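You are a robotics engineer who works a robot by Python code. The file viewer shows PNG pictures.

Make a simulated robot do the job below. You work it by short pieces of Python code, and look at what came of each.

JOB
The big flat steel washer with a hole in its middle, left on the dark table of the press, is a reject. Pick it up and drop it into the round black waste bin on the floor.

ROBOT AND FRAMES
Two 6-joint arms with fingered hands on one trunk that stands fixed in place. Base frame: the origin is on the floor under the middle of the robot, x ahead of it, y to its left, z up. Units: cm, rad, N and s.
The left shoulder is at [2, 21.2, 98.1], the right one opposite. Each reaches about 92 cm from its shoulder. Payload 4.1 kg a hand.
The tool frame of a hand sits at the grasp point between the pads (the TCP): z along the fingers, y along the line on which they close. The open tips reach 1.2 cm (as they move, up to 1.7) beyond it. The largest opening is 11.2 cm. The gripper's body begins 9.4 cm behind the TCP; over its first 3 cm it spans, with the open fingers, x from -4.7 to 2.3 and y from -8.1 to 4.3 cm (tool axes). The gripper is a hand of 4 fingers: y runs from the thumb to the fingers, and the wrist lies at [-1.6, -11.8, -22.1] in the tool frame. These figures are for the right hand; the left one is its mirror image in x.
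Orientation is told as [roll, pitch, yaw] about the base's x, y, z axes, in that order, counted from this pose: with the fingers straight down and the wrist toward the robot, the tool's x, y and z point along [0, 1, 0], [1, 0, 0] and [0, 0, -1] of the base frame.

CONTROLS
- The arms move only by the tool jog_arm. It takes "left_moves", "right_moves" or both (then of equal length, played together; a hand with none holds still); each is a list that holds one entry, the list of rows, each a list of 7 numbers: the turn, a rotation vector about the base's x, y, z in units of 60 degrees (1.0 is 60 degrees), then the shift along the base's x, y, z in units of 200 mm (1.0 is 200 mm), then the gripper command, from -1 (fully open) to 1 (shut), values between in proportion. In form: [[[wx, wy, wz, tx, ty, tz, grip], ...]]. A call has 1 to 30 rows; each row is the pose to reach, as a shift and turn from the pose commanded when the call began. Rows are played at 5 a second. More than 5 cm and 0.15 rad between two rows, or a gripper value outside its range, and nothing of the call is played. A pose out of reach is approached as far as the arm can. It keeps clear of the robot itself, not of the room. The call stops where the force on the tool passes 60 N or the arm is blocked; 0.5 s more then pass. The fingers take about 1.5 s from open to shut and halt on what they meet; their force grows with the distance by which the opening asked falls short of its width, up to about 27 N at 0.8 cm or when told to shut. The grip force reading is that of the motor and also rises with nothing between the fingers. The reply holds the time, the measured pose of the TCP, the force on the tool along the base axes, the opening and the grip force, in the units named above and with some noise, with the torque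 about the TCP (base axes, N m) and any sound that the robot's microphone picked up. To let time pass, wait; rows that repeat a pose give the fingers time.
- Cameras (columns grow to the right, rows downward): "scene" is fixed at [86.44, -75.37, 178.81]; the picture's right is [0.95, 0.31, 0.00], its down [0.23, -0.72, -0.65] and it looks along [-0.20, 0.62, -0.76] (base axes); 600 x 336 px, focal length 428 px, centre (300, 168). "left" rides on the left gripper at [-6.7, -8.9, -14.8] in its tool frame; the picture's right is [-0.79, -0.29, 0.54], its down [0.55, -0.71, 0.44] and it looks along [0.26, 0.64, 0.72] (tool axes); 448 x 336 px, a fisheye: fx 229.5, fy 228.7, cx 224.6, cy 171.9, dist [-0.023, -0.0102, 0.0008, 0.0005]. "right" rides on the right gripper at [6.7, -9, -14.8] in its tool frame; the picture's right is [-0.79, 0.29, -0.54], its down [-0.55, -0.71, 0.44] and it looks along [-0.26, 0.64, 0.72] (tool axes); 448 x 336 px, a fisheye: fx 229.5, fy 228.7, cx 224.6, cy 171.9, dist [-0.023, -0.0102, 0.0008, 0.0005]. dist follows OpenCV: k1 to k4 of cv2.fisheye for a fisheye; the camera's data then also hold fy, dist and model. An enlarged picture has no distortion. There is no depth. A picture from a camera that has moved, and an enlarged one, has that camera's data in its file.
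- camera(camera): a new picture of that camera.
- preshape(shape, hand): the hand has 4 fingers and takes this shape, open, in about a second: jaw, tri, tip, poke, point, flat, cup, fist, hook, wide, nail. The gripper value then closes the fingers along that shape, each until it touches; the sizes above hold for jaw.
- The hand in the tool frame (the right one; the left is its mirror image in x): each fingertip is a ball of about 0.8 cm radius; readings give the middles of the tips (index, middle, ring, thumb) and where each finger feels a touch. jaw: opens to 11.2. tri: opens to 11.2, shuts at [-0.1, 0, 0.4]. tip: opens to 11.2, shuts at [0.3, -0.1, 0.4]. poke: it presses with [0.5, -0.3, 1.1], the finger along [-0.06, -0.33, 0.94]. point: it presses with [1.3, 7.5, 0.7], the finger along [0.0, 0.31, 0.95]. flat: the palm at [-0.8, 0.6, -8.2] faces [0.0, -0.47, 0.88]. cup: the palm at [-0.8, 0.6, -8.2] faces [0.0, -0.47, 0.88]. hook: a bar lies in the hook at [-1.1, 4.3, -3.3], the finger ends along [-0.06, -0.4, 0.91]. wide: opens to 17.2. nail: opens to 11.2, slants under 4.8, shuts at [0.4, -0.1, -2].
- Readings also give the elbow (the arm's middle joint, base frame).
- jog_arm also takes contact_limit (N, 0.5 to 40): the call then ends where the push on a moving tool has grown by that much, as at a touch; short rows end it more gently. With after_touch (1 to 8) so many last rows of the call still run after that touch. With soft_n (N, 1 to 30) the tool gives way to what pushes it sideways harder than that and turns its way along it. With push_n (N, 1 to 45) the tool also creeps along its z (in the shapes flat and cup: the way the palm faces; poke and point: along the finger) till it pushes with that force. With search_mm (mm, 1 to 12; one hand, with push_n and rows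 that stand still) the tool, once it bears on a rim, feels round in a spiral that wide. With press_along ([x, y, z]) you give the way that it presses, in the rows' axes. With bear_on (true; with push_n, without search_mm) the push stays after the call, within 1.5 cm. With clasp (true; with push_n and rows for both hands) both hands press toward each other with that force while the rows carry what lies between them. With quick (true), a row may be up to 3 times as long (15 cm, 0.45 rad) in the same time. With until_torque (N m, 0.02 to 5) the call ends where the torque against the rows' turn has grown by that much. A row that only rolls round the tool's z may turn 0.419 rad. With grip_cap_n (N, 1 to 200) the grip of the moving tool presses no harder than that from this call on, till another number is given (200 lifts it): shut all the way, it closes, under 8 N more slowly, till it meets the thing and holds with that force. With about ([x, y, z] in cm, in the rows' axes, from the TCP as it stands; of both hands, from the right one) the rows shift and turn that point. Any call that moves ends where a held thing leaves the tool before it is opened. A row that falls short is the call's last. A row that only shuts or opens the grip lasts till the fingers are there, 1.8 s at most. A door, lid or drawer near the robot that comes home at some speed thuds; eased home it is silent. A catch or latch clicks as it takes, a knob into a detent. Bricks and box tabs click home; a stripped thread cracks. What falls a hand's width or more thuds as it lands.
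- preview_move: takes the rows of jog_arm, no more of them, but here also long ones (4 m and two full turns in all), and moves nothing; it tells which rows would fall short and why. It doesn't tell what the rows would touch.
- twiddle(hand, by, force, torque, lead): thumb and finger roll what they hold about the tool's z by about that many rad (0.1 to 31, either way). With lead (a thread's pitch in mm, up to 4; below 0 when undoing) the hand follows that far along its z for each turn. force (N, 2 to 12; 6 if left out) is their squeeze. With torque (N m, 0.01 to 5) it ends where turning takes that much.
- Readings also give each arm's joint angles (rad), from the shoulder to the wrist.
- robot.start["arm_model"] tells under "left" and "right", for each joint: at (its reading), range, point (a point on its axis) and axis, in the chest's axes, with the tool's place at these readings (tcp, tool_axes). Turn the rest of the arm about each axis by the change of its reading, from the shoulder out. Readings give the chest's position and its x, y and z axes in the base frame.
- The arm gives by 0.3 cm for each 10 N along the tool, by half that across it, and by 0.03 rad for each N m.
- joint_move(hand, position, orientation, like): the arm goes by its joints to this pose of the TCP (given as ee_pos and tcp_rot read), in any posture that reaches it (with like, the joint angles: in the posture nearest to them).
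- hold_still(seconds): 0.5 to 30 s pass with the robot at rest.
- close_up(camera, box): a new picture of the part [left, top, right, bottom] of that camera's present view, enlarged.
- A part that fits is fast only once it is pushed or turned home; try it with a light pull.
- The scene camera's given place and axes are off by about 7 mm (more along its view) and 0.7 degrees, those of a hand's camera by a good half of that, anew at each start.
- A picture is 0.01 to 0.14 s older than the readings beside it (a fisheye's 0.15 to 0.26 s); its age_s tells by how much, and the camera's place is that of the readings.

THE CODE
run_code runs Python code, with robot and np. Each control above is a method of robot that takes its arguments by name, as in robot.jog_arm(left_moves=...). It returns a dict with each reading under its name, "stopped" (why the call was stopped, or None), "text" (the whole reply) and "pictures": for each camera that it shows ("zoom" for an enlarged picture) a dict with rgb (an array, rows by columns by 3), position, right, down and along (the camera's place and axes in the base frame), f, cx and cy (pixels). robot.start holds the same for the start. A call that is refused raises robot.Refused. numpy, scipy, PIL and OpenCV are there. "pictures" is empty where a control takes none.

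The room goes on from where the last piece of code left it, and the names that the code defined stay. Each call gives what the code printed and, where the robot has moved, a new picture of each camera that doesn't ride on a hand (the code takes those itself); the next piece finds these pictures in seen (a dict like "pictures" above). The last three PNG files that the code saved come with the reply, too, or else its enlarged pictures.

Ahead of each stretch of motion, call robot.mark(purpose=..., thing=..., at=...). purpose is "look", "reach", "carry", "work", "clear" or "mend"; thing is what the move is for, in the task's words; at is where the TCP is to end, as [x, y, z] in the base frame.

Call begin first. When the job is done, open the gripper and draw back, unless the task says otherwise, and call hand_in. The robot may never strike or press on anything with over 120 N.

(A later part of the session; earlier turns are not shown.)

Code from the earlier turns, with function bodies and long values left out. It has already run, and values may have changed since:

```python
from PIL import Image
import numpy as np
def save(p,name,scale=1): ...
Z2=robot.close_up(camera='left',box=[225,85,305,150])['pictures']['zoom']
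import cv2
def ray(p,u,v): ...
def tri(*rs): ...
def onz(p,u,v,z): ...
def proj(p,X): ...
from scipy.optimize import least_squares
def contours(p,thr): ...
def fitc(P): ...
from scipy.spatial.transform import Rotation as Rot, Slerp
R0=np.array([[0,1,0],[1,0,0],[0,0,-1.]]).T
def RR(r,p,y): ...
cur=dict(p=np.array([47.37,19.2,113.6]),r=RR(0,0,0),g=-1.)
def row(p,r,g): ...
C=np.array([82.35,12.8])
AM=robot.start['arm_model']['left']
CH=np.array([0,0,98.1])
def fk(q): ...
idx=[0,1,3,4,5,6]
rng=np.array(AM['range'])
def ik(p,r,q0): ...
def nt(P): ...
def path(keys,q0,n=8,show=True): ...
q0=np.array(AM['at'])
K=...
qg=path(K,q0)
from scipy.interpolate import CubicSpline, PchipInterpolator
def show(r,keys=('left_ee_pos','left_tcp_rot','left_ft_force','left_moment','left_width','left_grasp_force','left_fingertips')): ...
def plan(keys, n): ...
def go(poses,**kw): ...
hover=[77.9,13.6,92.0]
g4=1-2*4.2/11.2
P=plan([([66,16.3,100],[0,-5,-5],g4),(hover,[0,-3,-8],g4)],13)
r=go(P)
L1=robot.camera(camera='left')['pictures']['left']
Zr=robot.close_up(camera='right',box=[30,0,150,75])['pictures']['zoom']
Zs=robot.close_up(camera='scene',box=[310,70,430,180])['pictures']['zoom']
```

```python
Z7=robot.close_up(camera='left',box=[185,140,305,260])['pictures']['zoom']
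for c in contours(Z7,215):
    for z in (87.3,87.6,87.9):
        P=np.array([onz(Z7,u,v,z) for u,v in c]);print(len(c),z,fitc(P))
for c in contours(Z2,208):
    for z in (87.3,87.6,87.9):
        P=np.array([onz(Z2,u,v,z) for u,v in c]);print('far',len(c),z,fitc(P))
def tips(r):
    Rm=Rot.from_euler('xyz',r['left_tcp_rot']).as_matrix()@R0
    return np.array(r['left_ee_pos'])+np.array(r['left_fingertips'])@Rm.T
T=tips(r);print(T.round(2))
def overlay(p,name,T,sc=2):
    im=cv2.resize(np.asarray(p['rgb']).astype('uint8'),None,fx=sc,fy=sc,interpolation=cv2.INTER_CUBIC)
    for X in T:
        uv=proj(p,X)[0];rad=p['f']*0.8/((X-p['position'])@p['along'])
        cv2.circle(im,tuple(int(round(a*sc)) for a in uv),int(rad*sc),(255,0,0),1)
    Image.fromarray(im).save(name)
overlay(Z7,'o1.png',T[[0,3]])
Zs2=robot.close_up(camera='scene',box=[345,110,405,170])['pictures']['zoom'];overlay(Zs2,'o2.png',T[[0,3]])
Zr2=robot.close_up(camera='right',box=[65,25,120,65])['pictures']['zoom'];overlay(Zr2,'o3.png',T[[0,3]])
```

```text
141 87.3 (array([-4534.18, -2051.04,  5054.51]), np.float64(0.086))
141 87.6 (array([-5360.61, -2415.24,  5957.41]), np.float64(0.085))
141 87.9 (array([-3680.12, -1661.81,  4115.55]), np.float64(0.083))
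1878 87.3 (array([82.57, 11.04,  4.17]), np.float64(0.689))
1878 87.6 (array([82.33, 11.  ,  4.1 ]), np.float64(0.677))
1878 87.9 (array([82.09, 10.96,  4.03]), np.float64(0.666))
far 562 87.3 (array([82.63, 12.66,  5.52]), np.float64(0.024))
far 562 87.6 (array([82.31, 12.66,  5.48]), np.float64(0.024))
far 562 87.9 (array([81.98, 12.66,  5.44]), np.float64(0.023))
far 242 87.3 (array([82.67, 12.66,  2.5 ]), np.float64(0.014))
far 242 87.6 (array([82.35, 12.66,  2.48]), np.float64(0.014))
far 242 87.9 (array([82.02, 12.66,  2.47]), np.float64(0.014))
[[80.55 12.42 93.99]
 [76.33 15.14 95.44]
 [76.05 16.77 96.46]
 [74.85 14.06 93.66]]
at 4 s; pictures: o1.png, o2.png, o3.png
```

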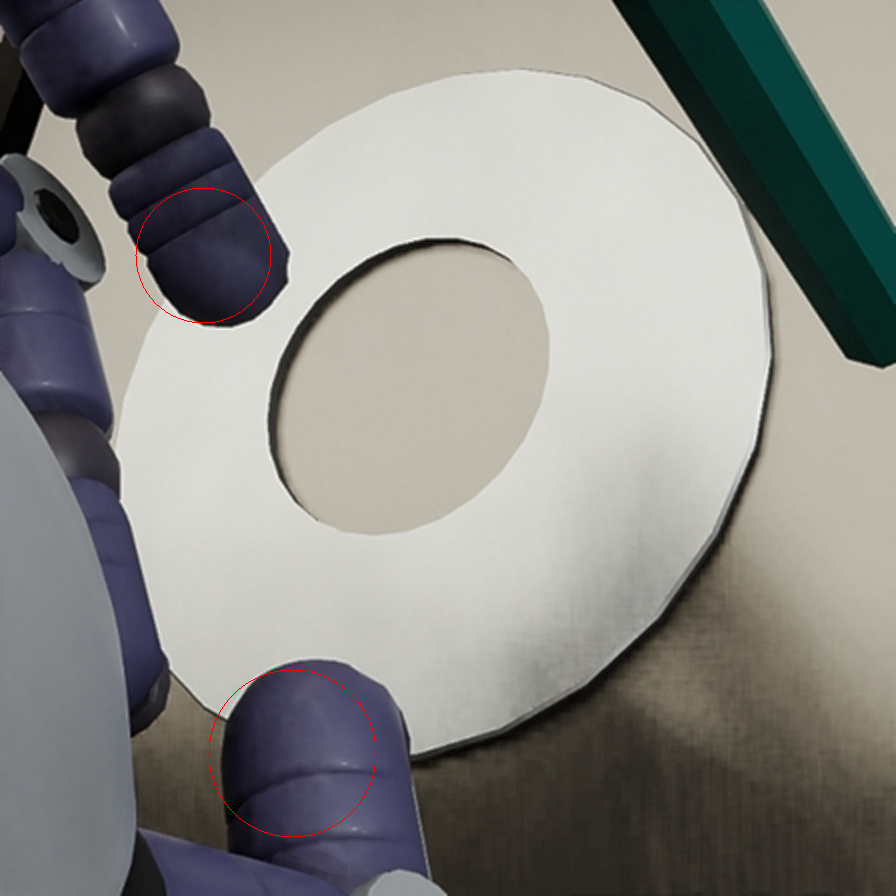

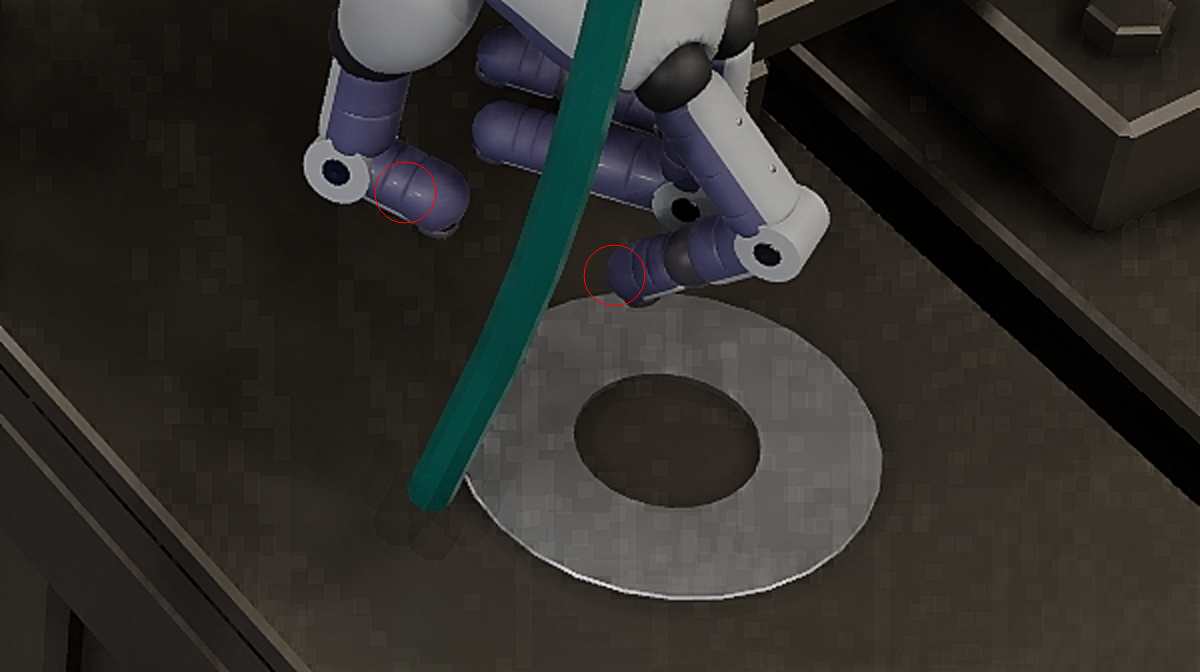

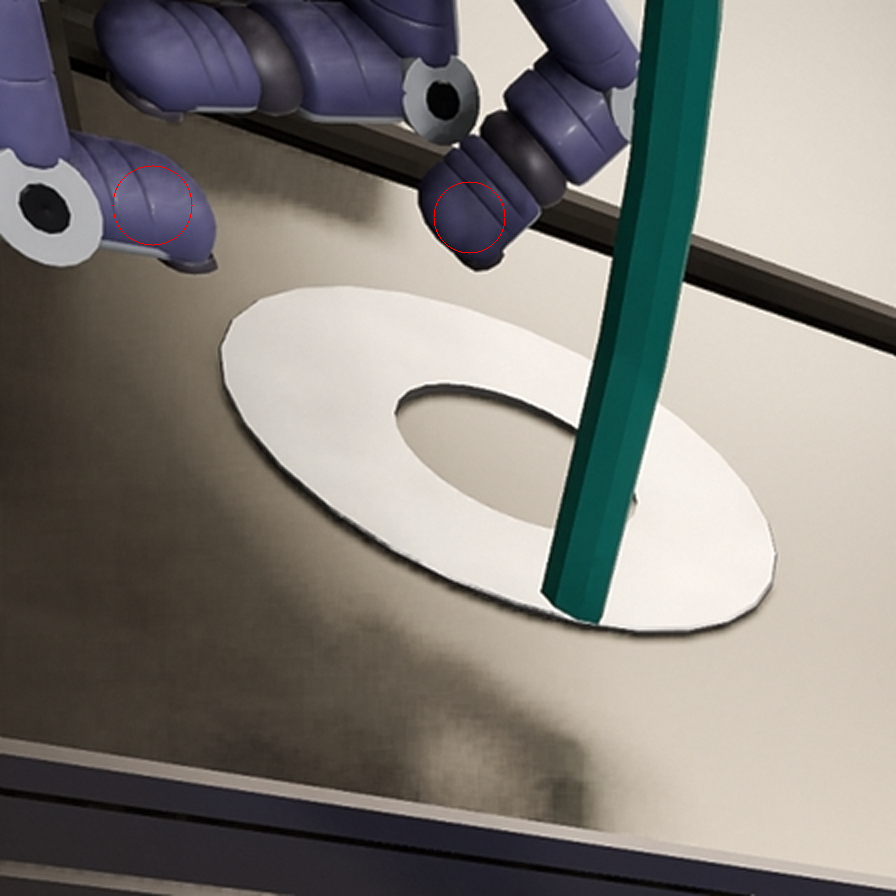

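```python
outer=[(525,69),(590,80),(698,140),(760,255),(768,355),(712,537),(583,684),(500,730),(420,754),(172,675),(117,440),(128,380),(275,165),(385,97),(455,76)]
inner=[(445,238),(510,258),(541,300),(549,350),(535,425),(470,500),(375,535),(318,520),(280,478),(268,415),(292,330),(355,265)]
for z in (87.3,87.6,87.9):
    print(z,fitc(np.array([onz(Z7,u/2,v/2,z) for u,v in outer])),fitc(np.array([onz(Z7,u/2,v/2,z) for u,v in inner])))
print('thumb nail',tri(ray(Zs2,447/2,234/2),ray(Zr2,213/2,266/2)))
print('index nail',tri(ray(Zs2,630/2,302/2),ray(Zr2,478/2,266/2)))
print('thumb ball',tri(ray(Zs2,437/2,197/2),ray(Zr2,175/2,220/2)),tri(ray(Z7,315/2,750/2),ray(Zr2,175/2,220/2)))
print('index ball',tri(ray(Zs2,638/2,272/2),ray(Zr2,462/2,212/2)),tri(ray(Z7,218/2,258/2),ray(Zr2,462/2,212/2)))
print('washer',tri(ray(Zs2,667/2,440/2),ray(Zr2,515/2,456/2)),tri(ray(Z7,409/2,386/2),ray(Zr2,515/2,456/2)),tri(ray(Z7,409/2,386/2),ray(Zs2,667/2,440/2)))
# thickness from the far inner wall in the right camera
o,d=ray(Zr2,480/2,387/2);print(d, np.linalg.norm([82,13,87.6]-o)*7/2/Zr2['f']/np.hypot(d[0],d[1]))
```

```text
87.3 (array([82.61, 12.63,  5.77]), np.float64(0.011)) (array([82.65, 12.63,  2.54]), np.float64(0.009))
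87.6 (array([82.36, 12.57,  5.68]), np.float64(0.011)) (array([82.41, 12.57,  2.49]), np.float64(0.009))
87.9 (array([82.12, 12.5 ,  5.58]), np.float64(0.011)) (array([82.16, 12.5 ,  2.45]), np.float64(0.009))
thumb nail (array([76.06, 14.2 , 92.36]), [0.05, 0.05])
index nail (array([81.04, 12.72, 92.82]), [0.07, 0.07])
thumb ball (array([75.63, 14.52, 93.14]), [0.13, 0.13]) (array([74.86, 13.8 , 93.6 ]), [0.11, 0.11])
index ball (array([81.07, 13.04, 93.64]), [0.03, 0.03]) (array([80.04, 12.18, 94.32]), [0.03, 0.03])
washer (array([82.61, 13.21, 87.78]), [0.05, 0.05]) (array([81.45, 12.29, 88.64]), [0.06, 0.06]) (array([82.41, 12.76, 87.85]), [0.39, 0.39])
[ 0.65609245  0.54273554 -0.52438615] 0.3060307080670488
at 4 s; pictures: none, as the robot has not moved
```

```python
pre=[78.25,14.4,87.7]
robot.mark(purpose='reach',thing='steel washer',at=pre)
P=plan([([78.15,14.25,89.5],[0,-1.2,-8],g4),(pre,[0,0.3,-8],g4)],6)
pv=robot.preview_move(left_moves=[[row(*x) for x in P]+[row([78.25,14.4,86.8],RR(0,0.3,-8),g4)]])['text'];print(pv)
if 'every row is in reach' in pv:
    r=go(P)
    def views(tag=''):
        global Za,Zb,Zc
        Za=robot.close_up(camera='left',box=[165,110,335,280])['pictures']['zoom'];save(Za,'a.png',2)
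        Zb=robot.close_up(camera='scene',box=[345,115,405,170])['pictures']['zoom'];save(Zb,'b.png',2)
        Zc=robot.close_up(camera='right',box=[65,25,120,65])['pictures']['zoom'];save(Zc,'c.png',2)
    views()
```

```text
every row is in reach
left fingertips at the last pose, as now bent (base frame): [[80.9, 13.2, 88.7], [76.8, 15.8, 90.3], [76.6, 17.4, 91.3], [75.4, 14.8, 88.6]]
time_s: 5.7
left_ee_pos: [78.31, 14.42, 87.63]
left_tcp_rot: [0.003, 0.005, -0.14]
left_ft_force: [0.7, -0.9, 0.3]
left_moment: [0.0, -0.02, 0.02]
left_width: 4.2
left_grasp_force: 0.0
left_shape: nail
left_fingertips: [[-0.94, 2.86, -1.82], [1.15, -1.61, -3.52], [2.72, -2.07, -4.57], [-0.13, -3.02, -1.81]]
left_joint angles: [-0.199, 1.243, 0.0, 0.503, -0.435, 0.838, 0.143]
left_elbow: [37.64, 17.5, 108.73]
left joints allow a turn about the tool's z of: [0.0, -0.524]
at 6 s; pictures: scene, a.png, b.png, c.png
```

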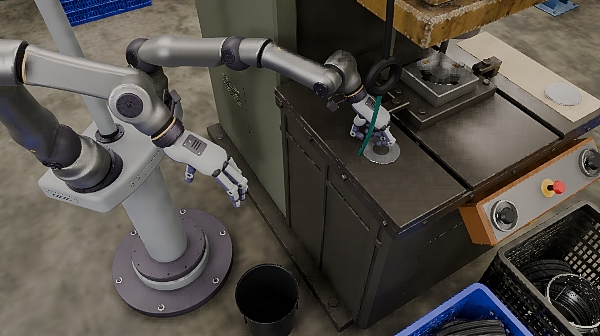

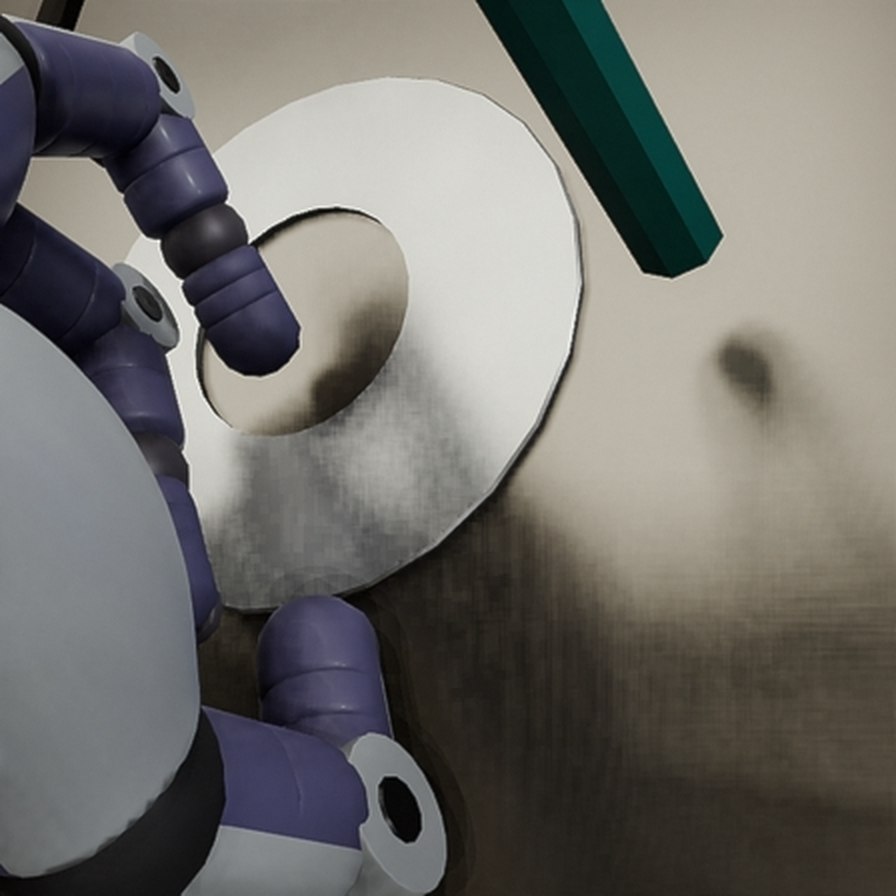

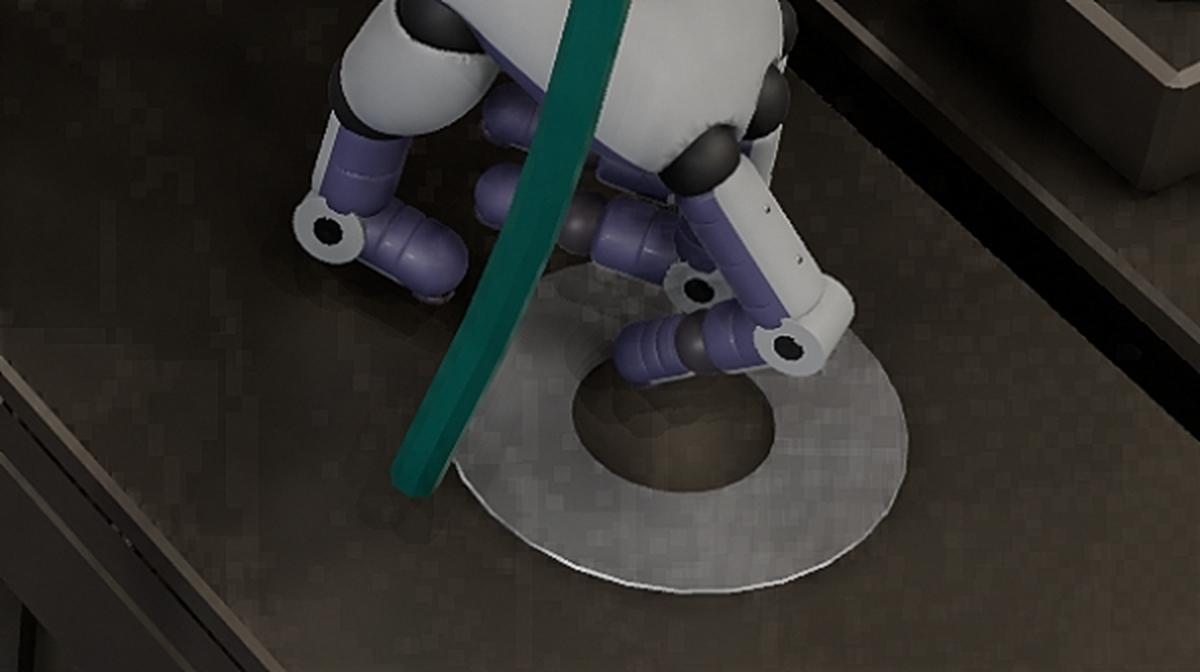

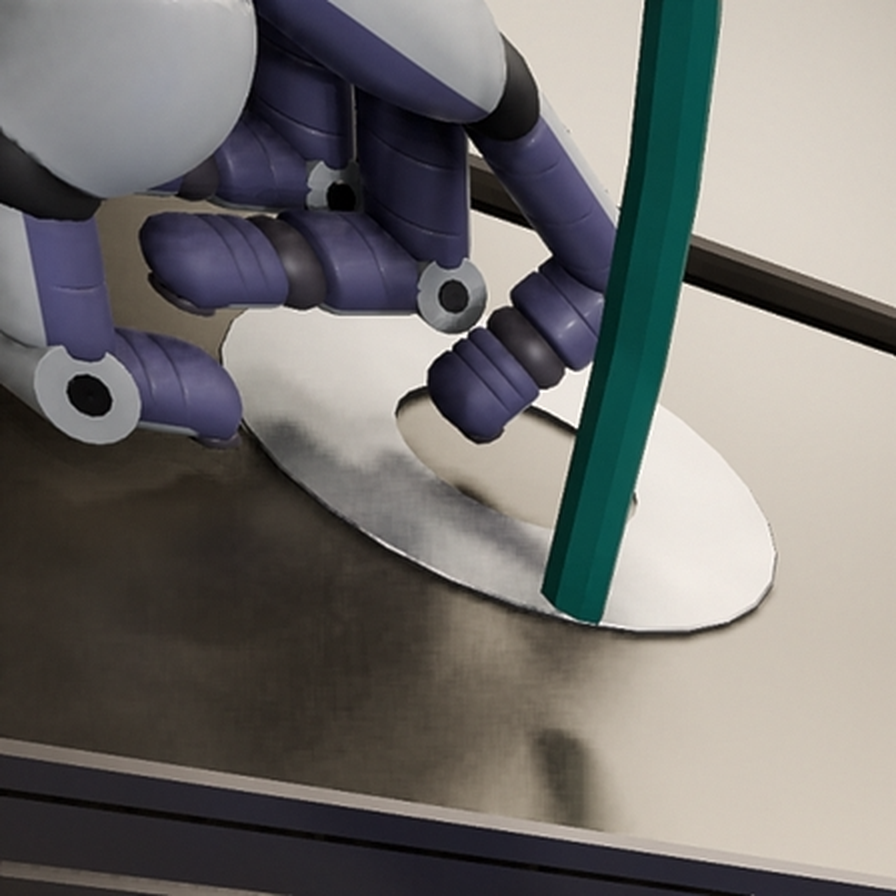

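```python
robot.mark(purpose='reach',thing='steel washer',at=[78.3,14.4,87.0])
r=robot.jog_arm(left_moves=[[[0,0,0,0,0,0,g4]]*7],push_n=3);show(r)
if r['left_ft_force'][2]>1.5:
    r=robot.jog_arm(left_moves=[[[0,0,0,0,0,0,1]]*6],push_n=3,grip_cap_n=8);show(r)
views()
```

```text
time_s: 7.2
left_ee_pos: [78.22, 14.55, 87.07]
left_tcp_rot: [0.003, 0.005, -0.14]
left_ft_force: [0.8, 0.4, 3.6]
left_mean force: [0.07, 0.08, 0.47]
left_moment: [0.04, 0.08, -0.02]
left_width: 4.14
left_grasp_force: 0.1
left_shape: nail
left_fingertips: [[-0.94, 2.86, -1.82], [1.15, -1.61, -3.52], [2.72, -2.07, -4.57], [-0.1, -2.88, -1.81]]
left_touch: [-, -, -, [0.23, -3.17, -1.04]]
left_joint angles: [-0.195, 1.229, 0.0, 0.557, -0.449, 0.799, 0.164]
left_elbow: [37.62, 17.71, 108.87]
left joints allow a turn about the tool's z of: [0.0, -0.524]
time_s: 9.4
left_ee_pos: [78.27, 14.52, 86.92]
left_tcp_rot: [0.003, 0.005, -0.14]
left_ft_force: [-1.1, -0.4, 3.4]
left_mean force: [-0.87, 0.11, 3.27]
left_moment: [0.0, 0.02, -0.03]
left_width: 1.69
left_grasp_force: 0.1
left_shape: nail
left_fingertips: [[-0.83, 1.68, -1.93], [1.15, -1.61, -3.52], [2.72, -2.07, -4.57], [0.02, -1.25, -2.11]]
left_touch: [[-1.09, 1.37, -1.2], -, -, [0.4, -1.3, -1.29]]
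left_joint angles: [-0.195, 1.227, 0.0, 0.562, -0.45, 0.796, 0.166]
left_elbow: [37.62, 17.71, 108.87]
left joints allow a turn about the tool's z of: [0.0, -0.524]
at 9 s; pictures: scene, a.png, b.png, c.png
```

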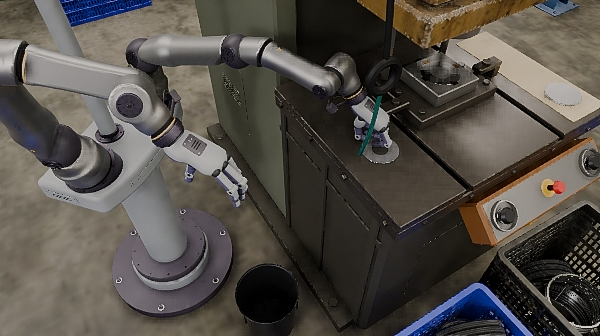

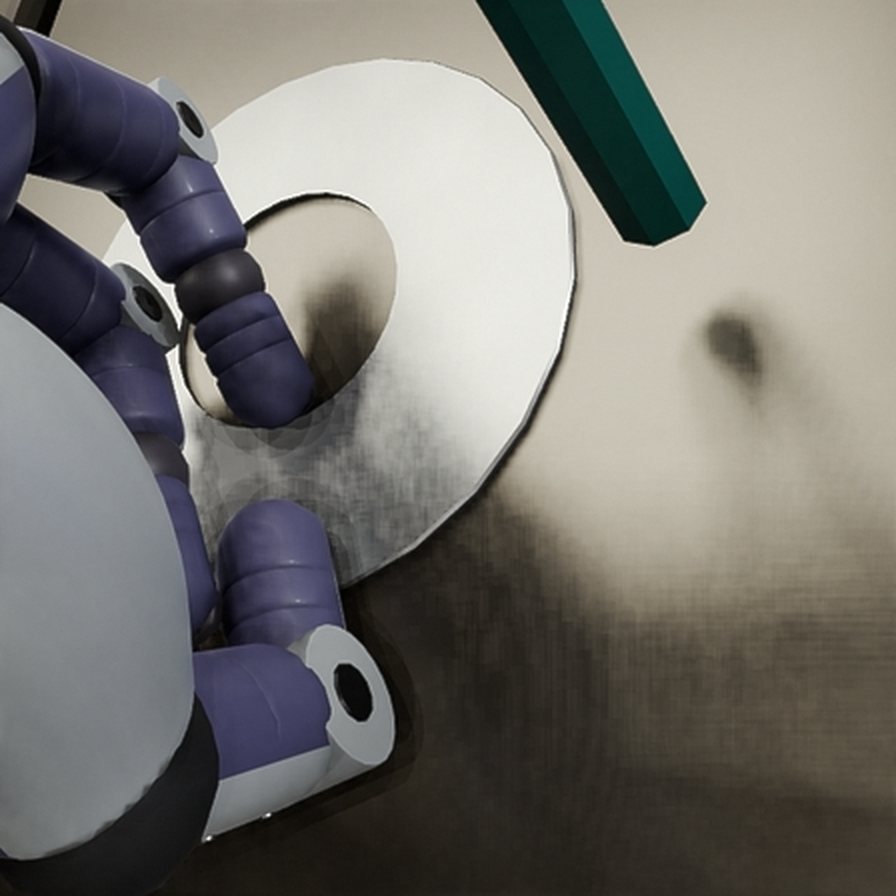

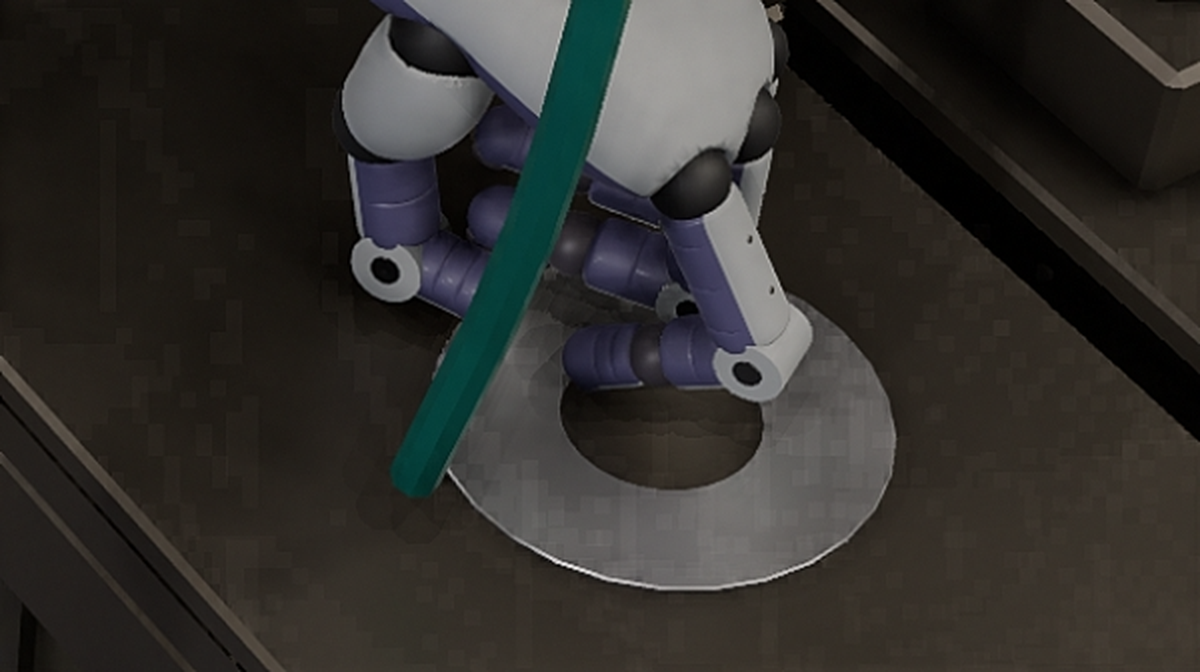

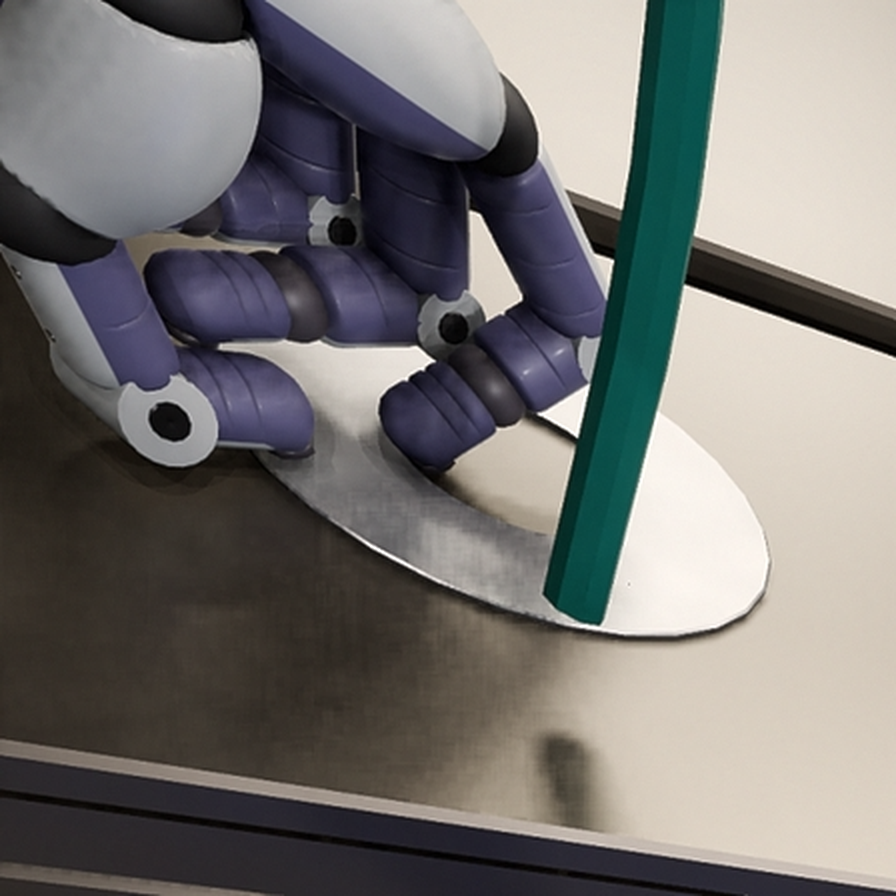

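```python
r=robot.camera(camera='left');print(r['text']);save(r['pictures']['left'],'l.png',2)
Zc=robot.close_up(camera='right',box=[72,36,96,54])['pictures']['zoom'];save(Zc,'c.png',2)
Za=robot.close_up(camera='left',box=[190,180,270,260])['pictures']['zoom'];save(Za,'a.png',2)
```

```text
taken
at 9 s; pictures: l.png, c.png, a.png
```

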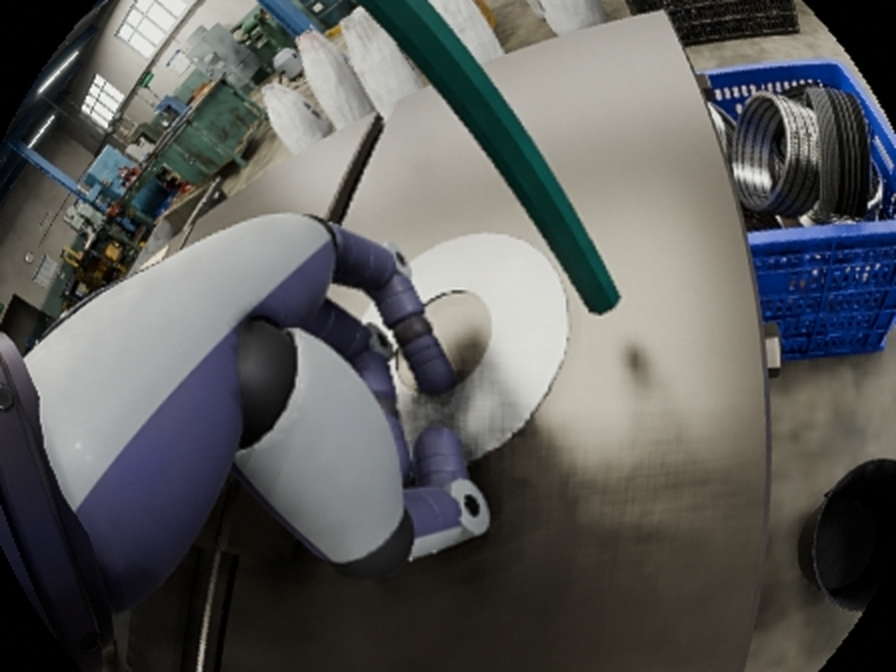

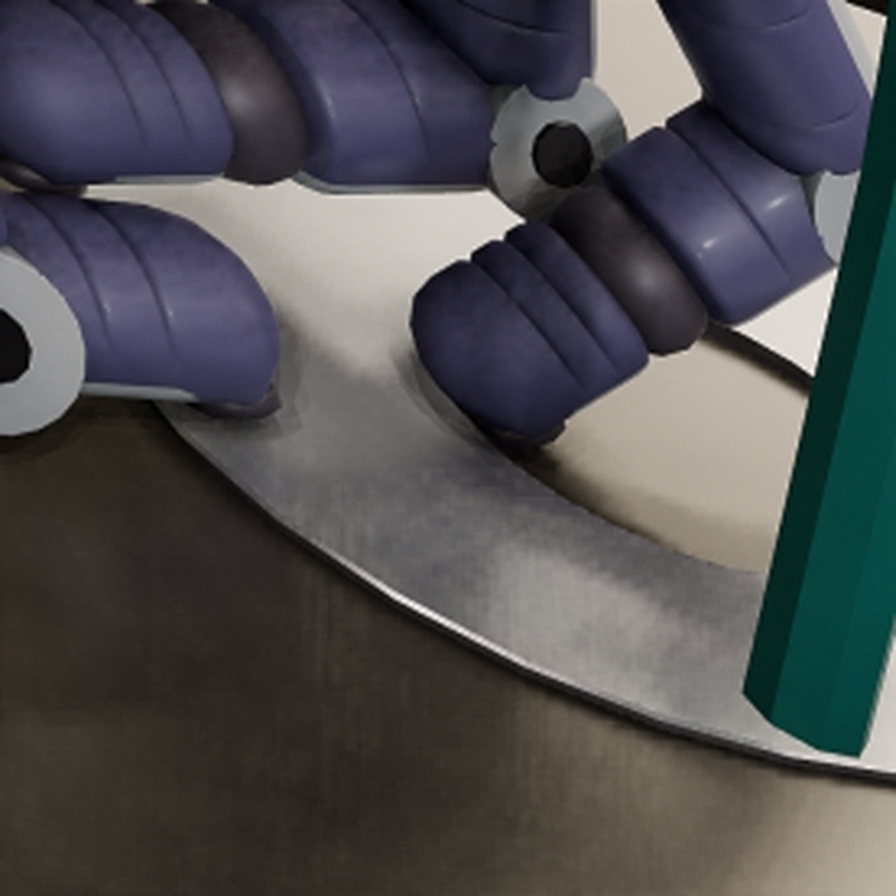

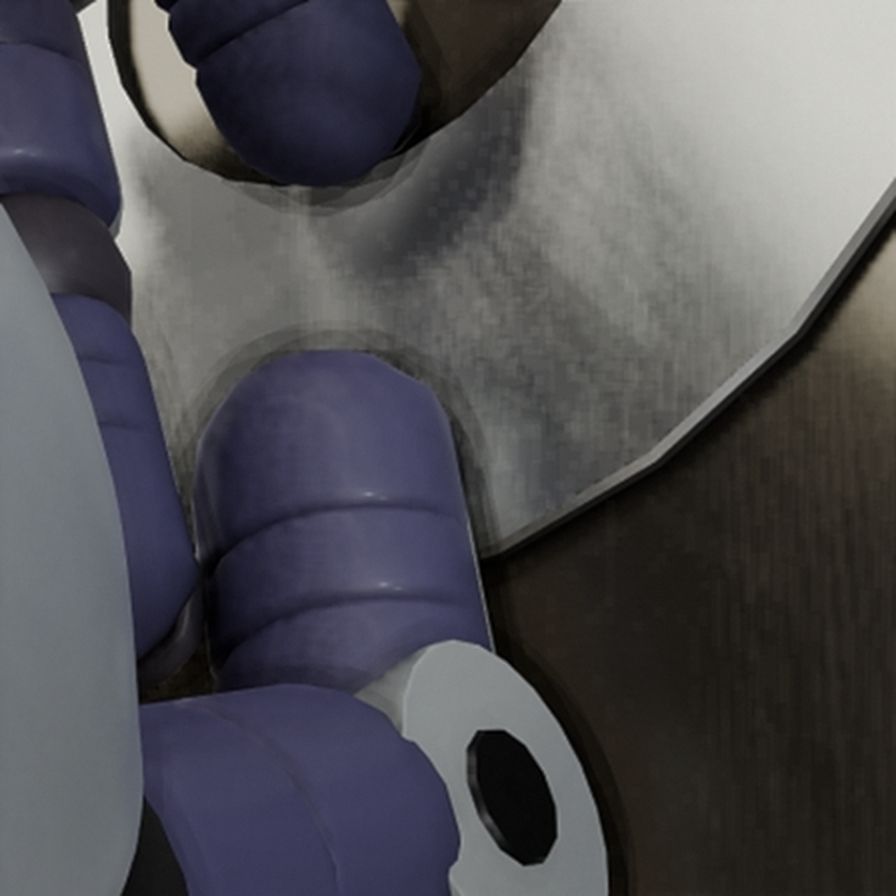

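```python
Lc=robot.camera(camera='left')['pictures']['left']
Ze=robot.close_up(camera='left',box=[300,90,440,330])['pictures']['zoom'];save(Ze,'e.png',2)
Zf=robot.close_up(camera='scene',box=[270,80,410,240])['pictures']['zoom'];save(Zf,'f.png',2)
Zg=robot.close_up(camera='right',box=[0,55,140,125])['pictures']['zoom'];save(Zg,'g.png',2)
for p in (Ze,Zf,Zg):print(p['rgb'].shape)
ARM=robot.start['arm_model']
def use(h):
    global AM,rng
    AM=ARM[h];rng=np.array(AM['range'])
use('right');q0r=np.array(AM['at'])
for pit in (-60,-75,-85):
  for yaw in (35,48):
    print(pit,yaw)
    K=[([51.05,-26.3,106.4],RR(0,0,0)),([60,3,89],RR(0,pit,yaw)),([64.5,9,88],RR(0,pit,yaw)),([58,0,91],RR(0,pit,yaw)),([52,-12,60],RR(0,-30,20)),([52,-12,38],RR(0,-10,10))]
    path(K,q0r,n=10)
```

```text
(448, 448, 3)
(336, 600, 3)
(448, 448, 3)
-60 35
[60  3 89] err 15.12 q [-0.44  0.98  0.    2.19 -2.86  1.51  2.8 ] elbow [ 32. -14. 120.] wrist [33.  3. 96.] nt [[-41.6, 44.0, 119.6], [-28.1, 53.8, 95.6]]
[64.5  9.  88. ] err 13.84 q [-0.47  1.09  0.    1.9  -2.86  1.32  2.75] elbow [ 33. -11. 117.] wrist [39.  7. 95.] nt [[-38.9, 44.8, 116.7], [-21.3, 52.5, 94.7]]
[58  0 91] err 15.61 q [-0.43  0.89  0.    2.32 -2.86  1.55  2.8 ] elbow [ 30. -16. 122.] wrist [31.  0. 98.] nt [[-44.0, 43.8, 122.0], [-31.4, 54.0, 97.7]]
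[ 52 -12  60] err 13.29 q [-0.05  1.36  0.    2.18 -2.86  1.47  2.65] elbow [ 39. -21. 103.] wrist [33. -6. 78.] nt [[-41.9, 34.0, 102.8], [-34.8, 48.5, 78.5]]
[ 52 -12  38] err 7.78 q [ 0.19  1.78  0.    1.46 -2.86  0.89  2.45] elbow [ 37. -24.  85.] wrist [41. -9. 60.] nt [[-45.3, 33.8, 85.3], [-31.6, 40.7, 60.4]]
-60 48
[60  3 89] err 20.87 q [-0.48  0.91  0.    2.18 -2.86  1.32  2.74] elbow [ 30. -14. 122.] wrist [33.  3. 99.] nt [[-43.1, 45.0, 122.0], [-27.6, 54.0, 98.9]]
[64.5  9.  88. ] err 19.57 q [-0.49  1.02  0.    1.87 -2.86  1.11  2.69] elbow [ 32. -12. 119.] wrist [40.  7. 98.] nt [[-40.1, 45.4, 118.8], [-20.5, 52.2, 98.3]]
[58  0 91] err 21.32 q [-0.47  0.81  0.    2.3  -2.86  1.35  2.74] elbow [ 28. -17. 124.] wrist [ 31.   1. 101.] nt [[-45.9, 45.0, 124.4], [-31.0, 54.2, 101.1]]
[ 52 -12  60] err 13.29 q [-0.05  1.36  0.    2.18 -2.86  1.47  2.65] elbow [ 39. -21. 103.] wrist [33. -6. 78.] nt [[-41.9, 34.0, 102.8], [-34.8, 48.5, 78.5]]
[ 52 -12  38] err 7.78 q [ 0.19  1.78  0.    1.46 -2.86  0.89  2.45] elbow [ 37. -24.  85.] wrist [41. -9. 60.] nt [[-45.3, 33.8, 85.3], [-31.6, 40.7, 60.4]]
-75 35
[60  3 89] err 16.82 q [-0.44  1.19  0.    2.16 -2.86  1.99  2.98] elbow [ 34. -10. 113.] wrist [31.  4. 88.] nt [[-37.0, 44.5, 113.1], [-28.1, 56.5, 88.0]]
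[64.5  9.  88. ] err 15.92 q [-0.48  1.27  0.    1.87 -2.86  1.75  2.91] elbow [ 34.  -8. 111.] wrist [37.  9. 87.] nt [[-35.3, 46.0, 111.0], [-21.1, 55.6, 87.4]]
[58  0 91] err 17.21 q [-0.43  1.1   0.    2.29 -2.86  2.01  2.98] elbow [ 34. -12. 116.] wrist [30.  2. 91.] nt [[-39.0, 43.8, 115.9], [-31.0, 56.3, 90.7]]
[ 52 -12  60] err 13.29 q [-0.05  1.36  0.    2.18 -2.86  1.47  2.65] elbow [ 39. -21. 103.] wrist [33. -6. 78.] nt [[-41.9, 34.0, 102.8], [-34.8, 48.5, 78.5]]
[ 52 -12  38] err 7.78 q [ 0.19  1.78  0.    1.46 -2.86  0.89  2.45] elbow [ 37. -24.  85.] wrist [41. -9. 60.] nt [[-45.3, 33.8, 85.3], [-31.6, 40.7, 60.4]]
-75 48
[60  3 89] err 22.53 q [-0.49  1.16  0.    2.2  -2.86  1.94  3.  ] elbow [ 33.  -9. 115.] wrist [30.  5. 89.] nt [[-37.1, 45.7, 114.5], [-28.5, 57.9, 89.4]]
[64.5  9.  88. ] err 21.69 q [-0.51  1.24  0.    1.9  -2.86  1.7   2.95] elbow [ 34.  -7. 112.] wrist [35. 10. 89.] nt [[-35.4, 46.9, 112.5], [-21.4, 56.8, 88.8]]
[58  0 91] err 22.88 q [-0.48  1.09  0.    2.33 -2.86  2.01  3.  ] elbow [ 33. -11. 117.] wrist [28.  3. 91.] nt [[-38.7, 45.2, 116.8], [-31.8, 58.1, 91.4]]
[ 52 -12  60] err 13.29 q [-0.05  1.36  0.    2.18 -2.86  1.47  2.65] elbow [ 39. -21. 103.] wrist [33. -6. 78.] nt [[-41.9, 34.0, 102.8], [-34.8, 48.5, 78.5]]
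[ 52 -12  38] err 7.78 q [ 0.19  1.78  0.    1.46 -2.86  0.89  2.45] elbow [ 37. -24.  85.] wrist [41. -9. 60.] nt [[-45.3, 33.8, 85.3], [-31.6, 40.7, 60.4]]
-85 35
[60  3 89] err 17.92 q [-0.44  1.24  0.    2.04 -2.86  2.01  3.  ] elbow [ 35.  -9. 112.] wrist [33.  6. 87.] nt [[-36.2, 44.7, 111.6], [-25.5, 55.9, 86.8]]
[64.5  9.  88. ] err 16.84 q [-0.47  1.39  0.    1.78 -2.86  1.96  3.  ] elbow [ 35.  -6. 107.] wrist [37. 10. 83.] nt [[-33.6, 46.5, 106.9], [-20.1, 56.5, 83.0]]
[58  0 91] err 18.54 q [-0.43  1.13  0.    2.19 -2.86  2.01  3.  ] elbow [ 34. -12. 115.] wrist [32.  3. 90.] nt [[-38.4, 43.9, 115.1], [-28.5, 55.5, 90.2]]
[ 52 -12  60] err 13.29 q [-0.05  1.36  0.    2.18 -2.86  1.47  2.65] elbow [ 39. -21. 103.] wrist [33. -6. 78.] nt [[-41.9, 34.0, 102.8], [-34.8, 48.5, 78.5]]
[ 52 -12  38] err 7.78 q [ 0.19  1.78  0.    1.46 -2.86  0.89  2.45] elbow [ 37. -24.  85.] wrist [41. -9. 60.] nt [[-45.3, 33.8, 85.3], [-31.6, 40.7, 60.4]]
-85 48
[60  3 89] err 23.38 q [-0.49  1.22  0.    2.09 -2.86  2.01  3.  ] elbow [ 34.  -8. 113.] wrist [32.  7. 88.] nt [[-35.9, 46.0, 112.7], [-26.3, 57.7, 87.7]]
[64.5  9.  88. ] err 22.41 q [-0.51  1.35  0.    1.81 -2.86  1.9   3.  ] elbow [ 34.  -6. 109.] wrist [36. 11. 85.] nt [[-33.6, 47.6, 108.6], [-20.2, 57.7, 84.8]]
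[58  0 91] err 23.88 q [-0.48  1.11  0.    2.23 -2.86  2.01  3.  ] elbow [ 33. -11. 116.] wrist [30.  4. 91.] nt [[-38.2, 45.3, 116.1], [-29.3, 57.4, 91.0]]
[ 52 -12  60] err 13.29 q [-0.05  1.36  0.    2.18 -2.86  1.47  2.65] elbow [ 39. -21. 103.] wrist [33. -6. 78.] nt [[-41.9, 34.0, 102.8], [-34.8, 48.5, 78.5]]
[ 52 -12  38] err 7.78 q [ 0.19  1.78  0.    1.46 -2.86  0.89  2.45] elbow [ 37. -24.  85.] wrist [41. -9. 60.] nt [[-45.3, 33.8, 85.3], [-31.6, 40.7, 60.4]]
at 9 s; pictures: e.png, f.png, g.png
```

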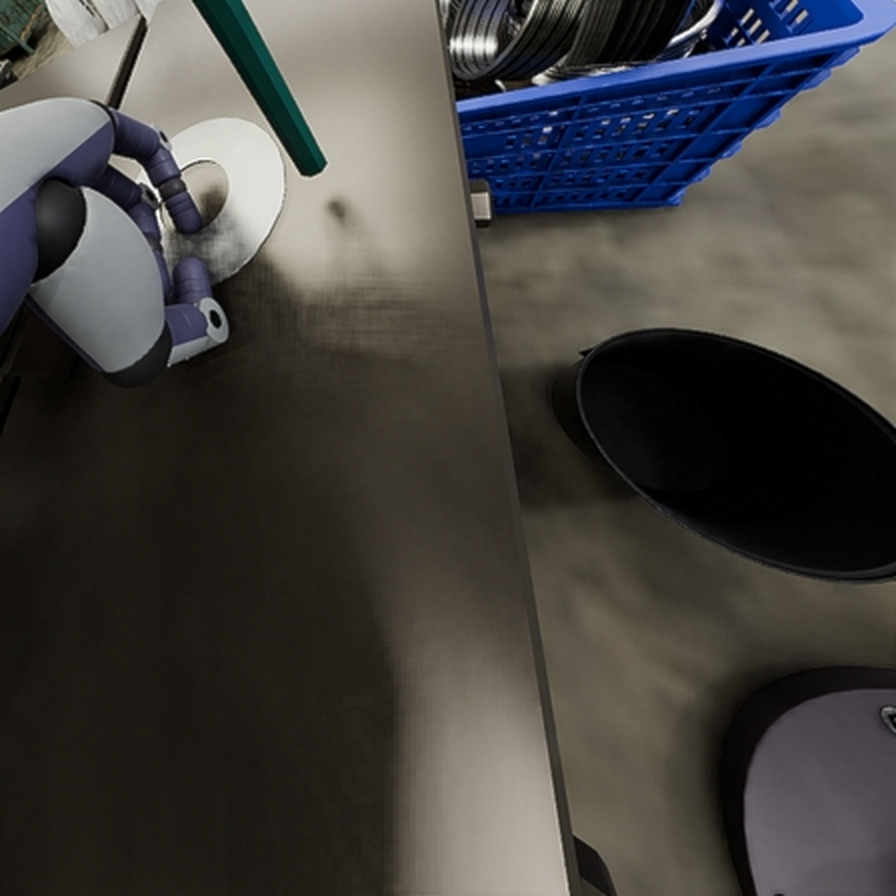

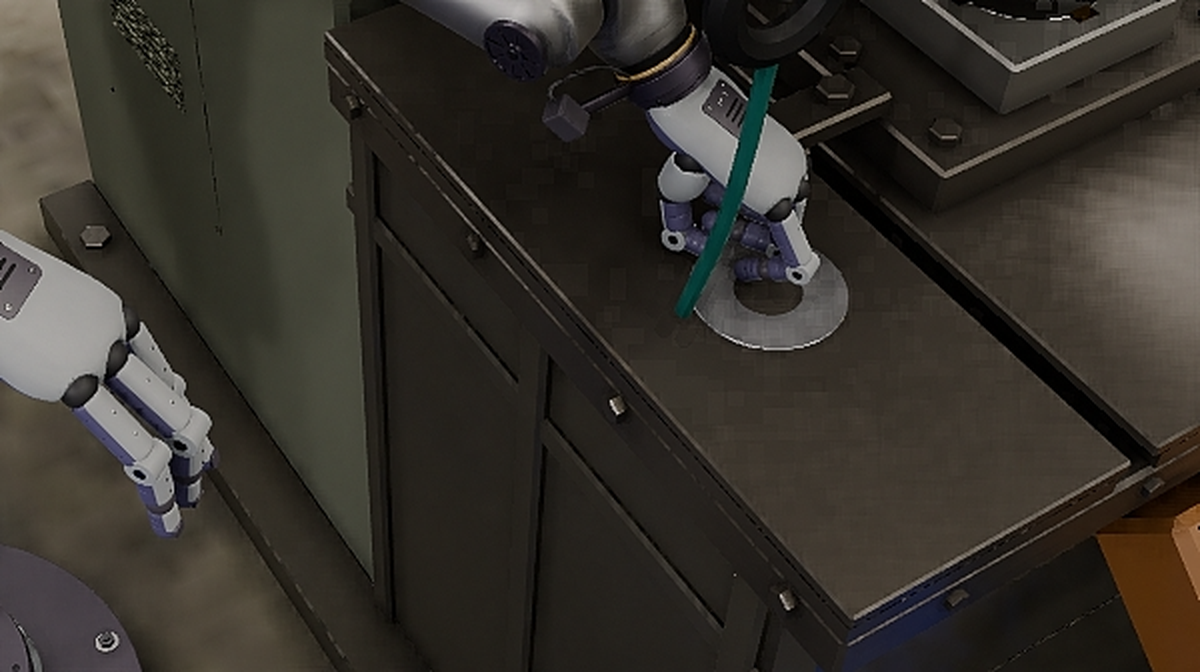

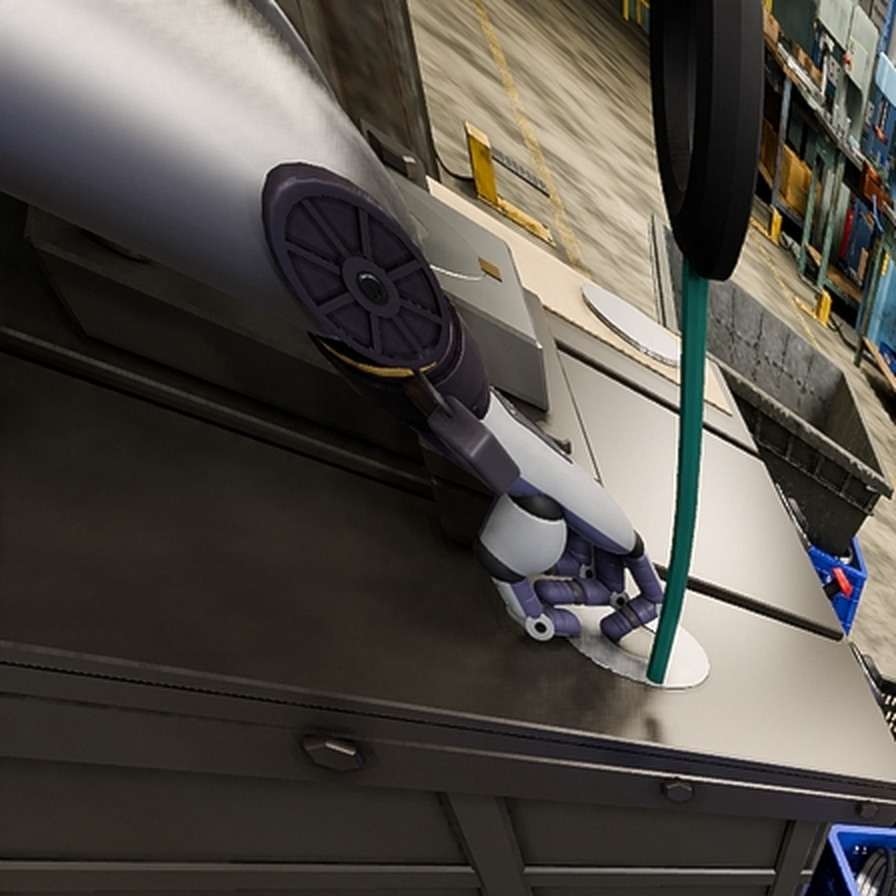

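```python
E=np.array([onz(Ze,u/2,v/2,87.8) for u,v in ((437,20),(462,200),(490,390),(520,560),(548,740),(570,890))]);print(nt(E).tolist())
E2=np.array([onz(Ze,u/2,v/2,87.4) for u,v in ((441,20),(468,200),(498,390),(528,560),(557,740),(580,890))]);print(nt(E2).tolist())
print('bolts',nt(tri(ray(Zf,475/2,241/2),ray(Zg,333/2,752/2))[0]),nt(tri(ray(Zf,616/2,405/2),ray(Zg,679/2,791/2))[0]))
rs=np.random.default_rng(0)
def allik(p,r,N=14):
    out=[]
    for _ in range(N):
        q=rs.uniform(rng[:,0],rng[:,1]+1e-9);q[0]*=0.3;q[1]=rs.uniform(0.5,1.8);q[3]=rs.uniform(.8,2.2)
        q,e=ik(np.array(p),r,q)
        if e<0.05 and not any(np.abs(q-o).max()<0.05 for o in out):out.append(q)
    return out
for h in ('left','right'):
    use(h)
    for pit in (-60,-80):
        for yaw in (0,20,45):
            print(h,pit,yaw,[q[idx].round(2).tolist() for q in allik([65.5,9.5,88],RR(0,pit,yaw),10)])
```

```text
[[-1.1, 15.5, 87.8], [-1.1, 25.2, 87.8], [-1.2, 31.3, 87.8], [-1.3, 35.0, 87.8], [-1.3, 37.8, 87.8], [-1.3, 39.6, 87.8]]
[[-1.3, 15.2, 87.4], [-1.3, 25.0, 87.4], [-1.4, 31.3, 87.4], [-1.5, 35.0, 87.4], [-1.5, 37.9, 87.4], [-1.5, 39.8, 87.4]]
bolts [[-0.4 42.1 83.3]] [[-0.8 23.4 83.6]]
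left -60 0 [[-0.32, 1.04, 2.01, 0.27, -1.6, -0.38]]
left -60 20 [[-0.46, 1.14, 1.76, 0.73, -1.62, -0.5], [-0.22, 1.12, 2.03, -2.63, 1.81, 2.81]]
left -60 45 [[-0.54, 1.3, 1.27, 1.12, -1.72, -0.81], [-0.43, 1.26, 1.71, -2.04, 1.86, 2.72]]
left -80 0 []
left -80 20 [[-0.4, 1.35, 1.65, 0.51, -2.01, -0.47]]
left -80 45 [[-0.49, 1.49, 1.17, 0.84, -1.99, -0.79]]
right -60 0 [[-0.67, 1.26, 1.57, 0.63, -1.43, -0.54]]
right -60 20 [[-0.52, 1.16, 1.8, 0.15, -1.39, -0.35]]
right -60 45 [[-0.28, 1.11, 1.83, -0.53, -1.27, -0.14]]
right -80 0 [[-0.62, 1.46, 1.46, 0.41, -1.81, -0.48]]
right -80 20 [[-0.46, 1.38, 1.68, -0.03, -1.81, -0.34], [-0.18, 1.38, 1.6, 2.85, 1.75, 2.84]]
right -80 45 [[-0.22, 1.32, 1.69, -0.63, -1.68, -0.17]]
at 9 s; pictures: none, as the robot has not moved
```

```python
def NT(n,t,z): return np.array([92.3+.66*n-.751*t,-11.8+.751*n+.66*t,z])
def washer_from(p,pts,z=87.9): return fitc(np.array([onz(p,u/2,v/2,z) for u,v in pts]))
c0=washer_from(Ze,[(230,118),(262,128),(283,160),(283,205),(265,243),(240,268),(195,123),(172,140)]);print(c0)
tgt=NT(0.8,33.5,0)[:2]; D=tgt-np.array([81.95,12.65]);print(tgt,D)
u=np.linspace(0,1,16)[1:];s=0.35*u+0.65*(3*u**2-2*u**3)
gh=1-2*1.65/11.2
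rows=[[0,0,0,D[0]*a/20,D[1]*a**2/20,0,gh] for a in s]
robot.mark(purpose='work',thing='steel washer',at=[78.27+D[0],14.52+D[1],86.9])
r=robot.jog_arm(left_moves=[rows],push_n=3);show(r)
Za=robot.close_up(camera='left',box=[165,110,335,280])['pictures']['zoom'];save(Za,'a.png',2)
Zb=robot.close_up(camera='scene',box=[295,105,385,175])['pictures']['zoom'];save(Zb,'b.png',2)
Zc=robot.close_up(camera='right',box=[25,40,105,105])['pictures']['zoom'];save(Zc,'c.png',2)
```

```text
(array([81.6 , 12.45,  5.58]), np.float64(0.03))
[67.6695 10.9108] [-14.2805  -1.7392]
time_s: 12.8
left_ee_pos: [64.04, 12.71, 86.97]
left_tcp_rot: [0.003, 0.005, -0.14]
left_ft_force: [0.8, -0.3, 4.1]
left_moment: [0.05, 0.02, -0.02]
left_width: 1.26
left_grasp_force: 0.5
left_shape: nail
left_fingertips: [[-0.87, 1.16, -1.94], [1.09, -1.59, -3.66], [2.74, -2.24, -4.72], [-0.04, -1.48, -2.21]]
left_touch: [[-0.97, 0.94, -1.22], -, -, [0.38, -1.68, -1.28]]
left_joint angles: [-0.169, 0.712, 0.0, 1.815, -1.573, 0.302, 1.389]
left_elbow: [28.76, 25.8, 123.98]
left joints allow a turn about the tool's z of: [0.0, -1.745]
at 13 s; pictures: scene, a.png, b.png, c.png
```

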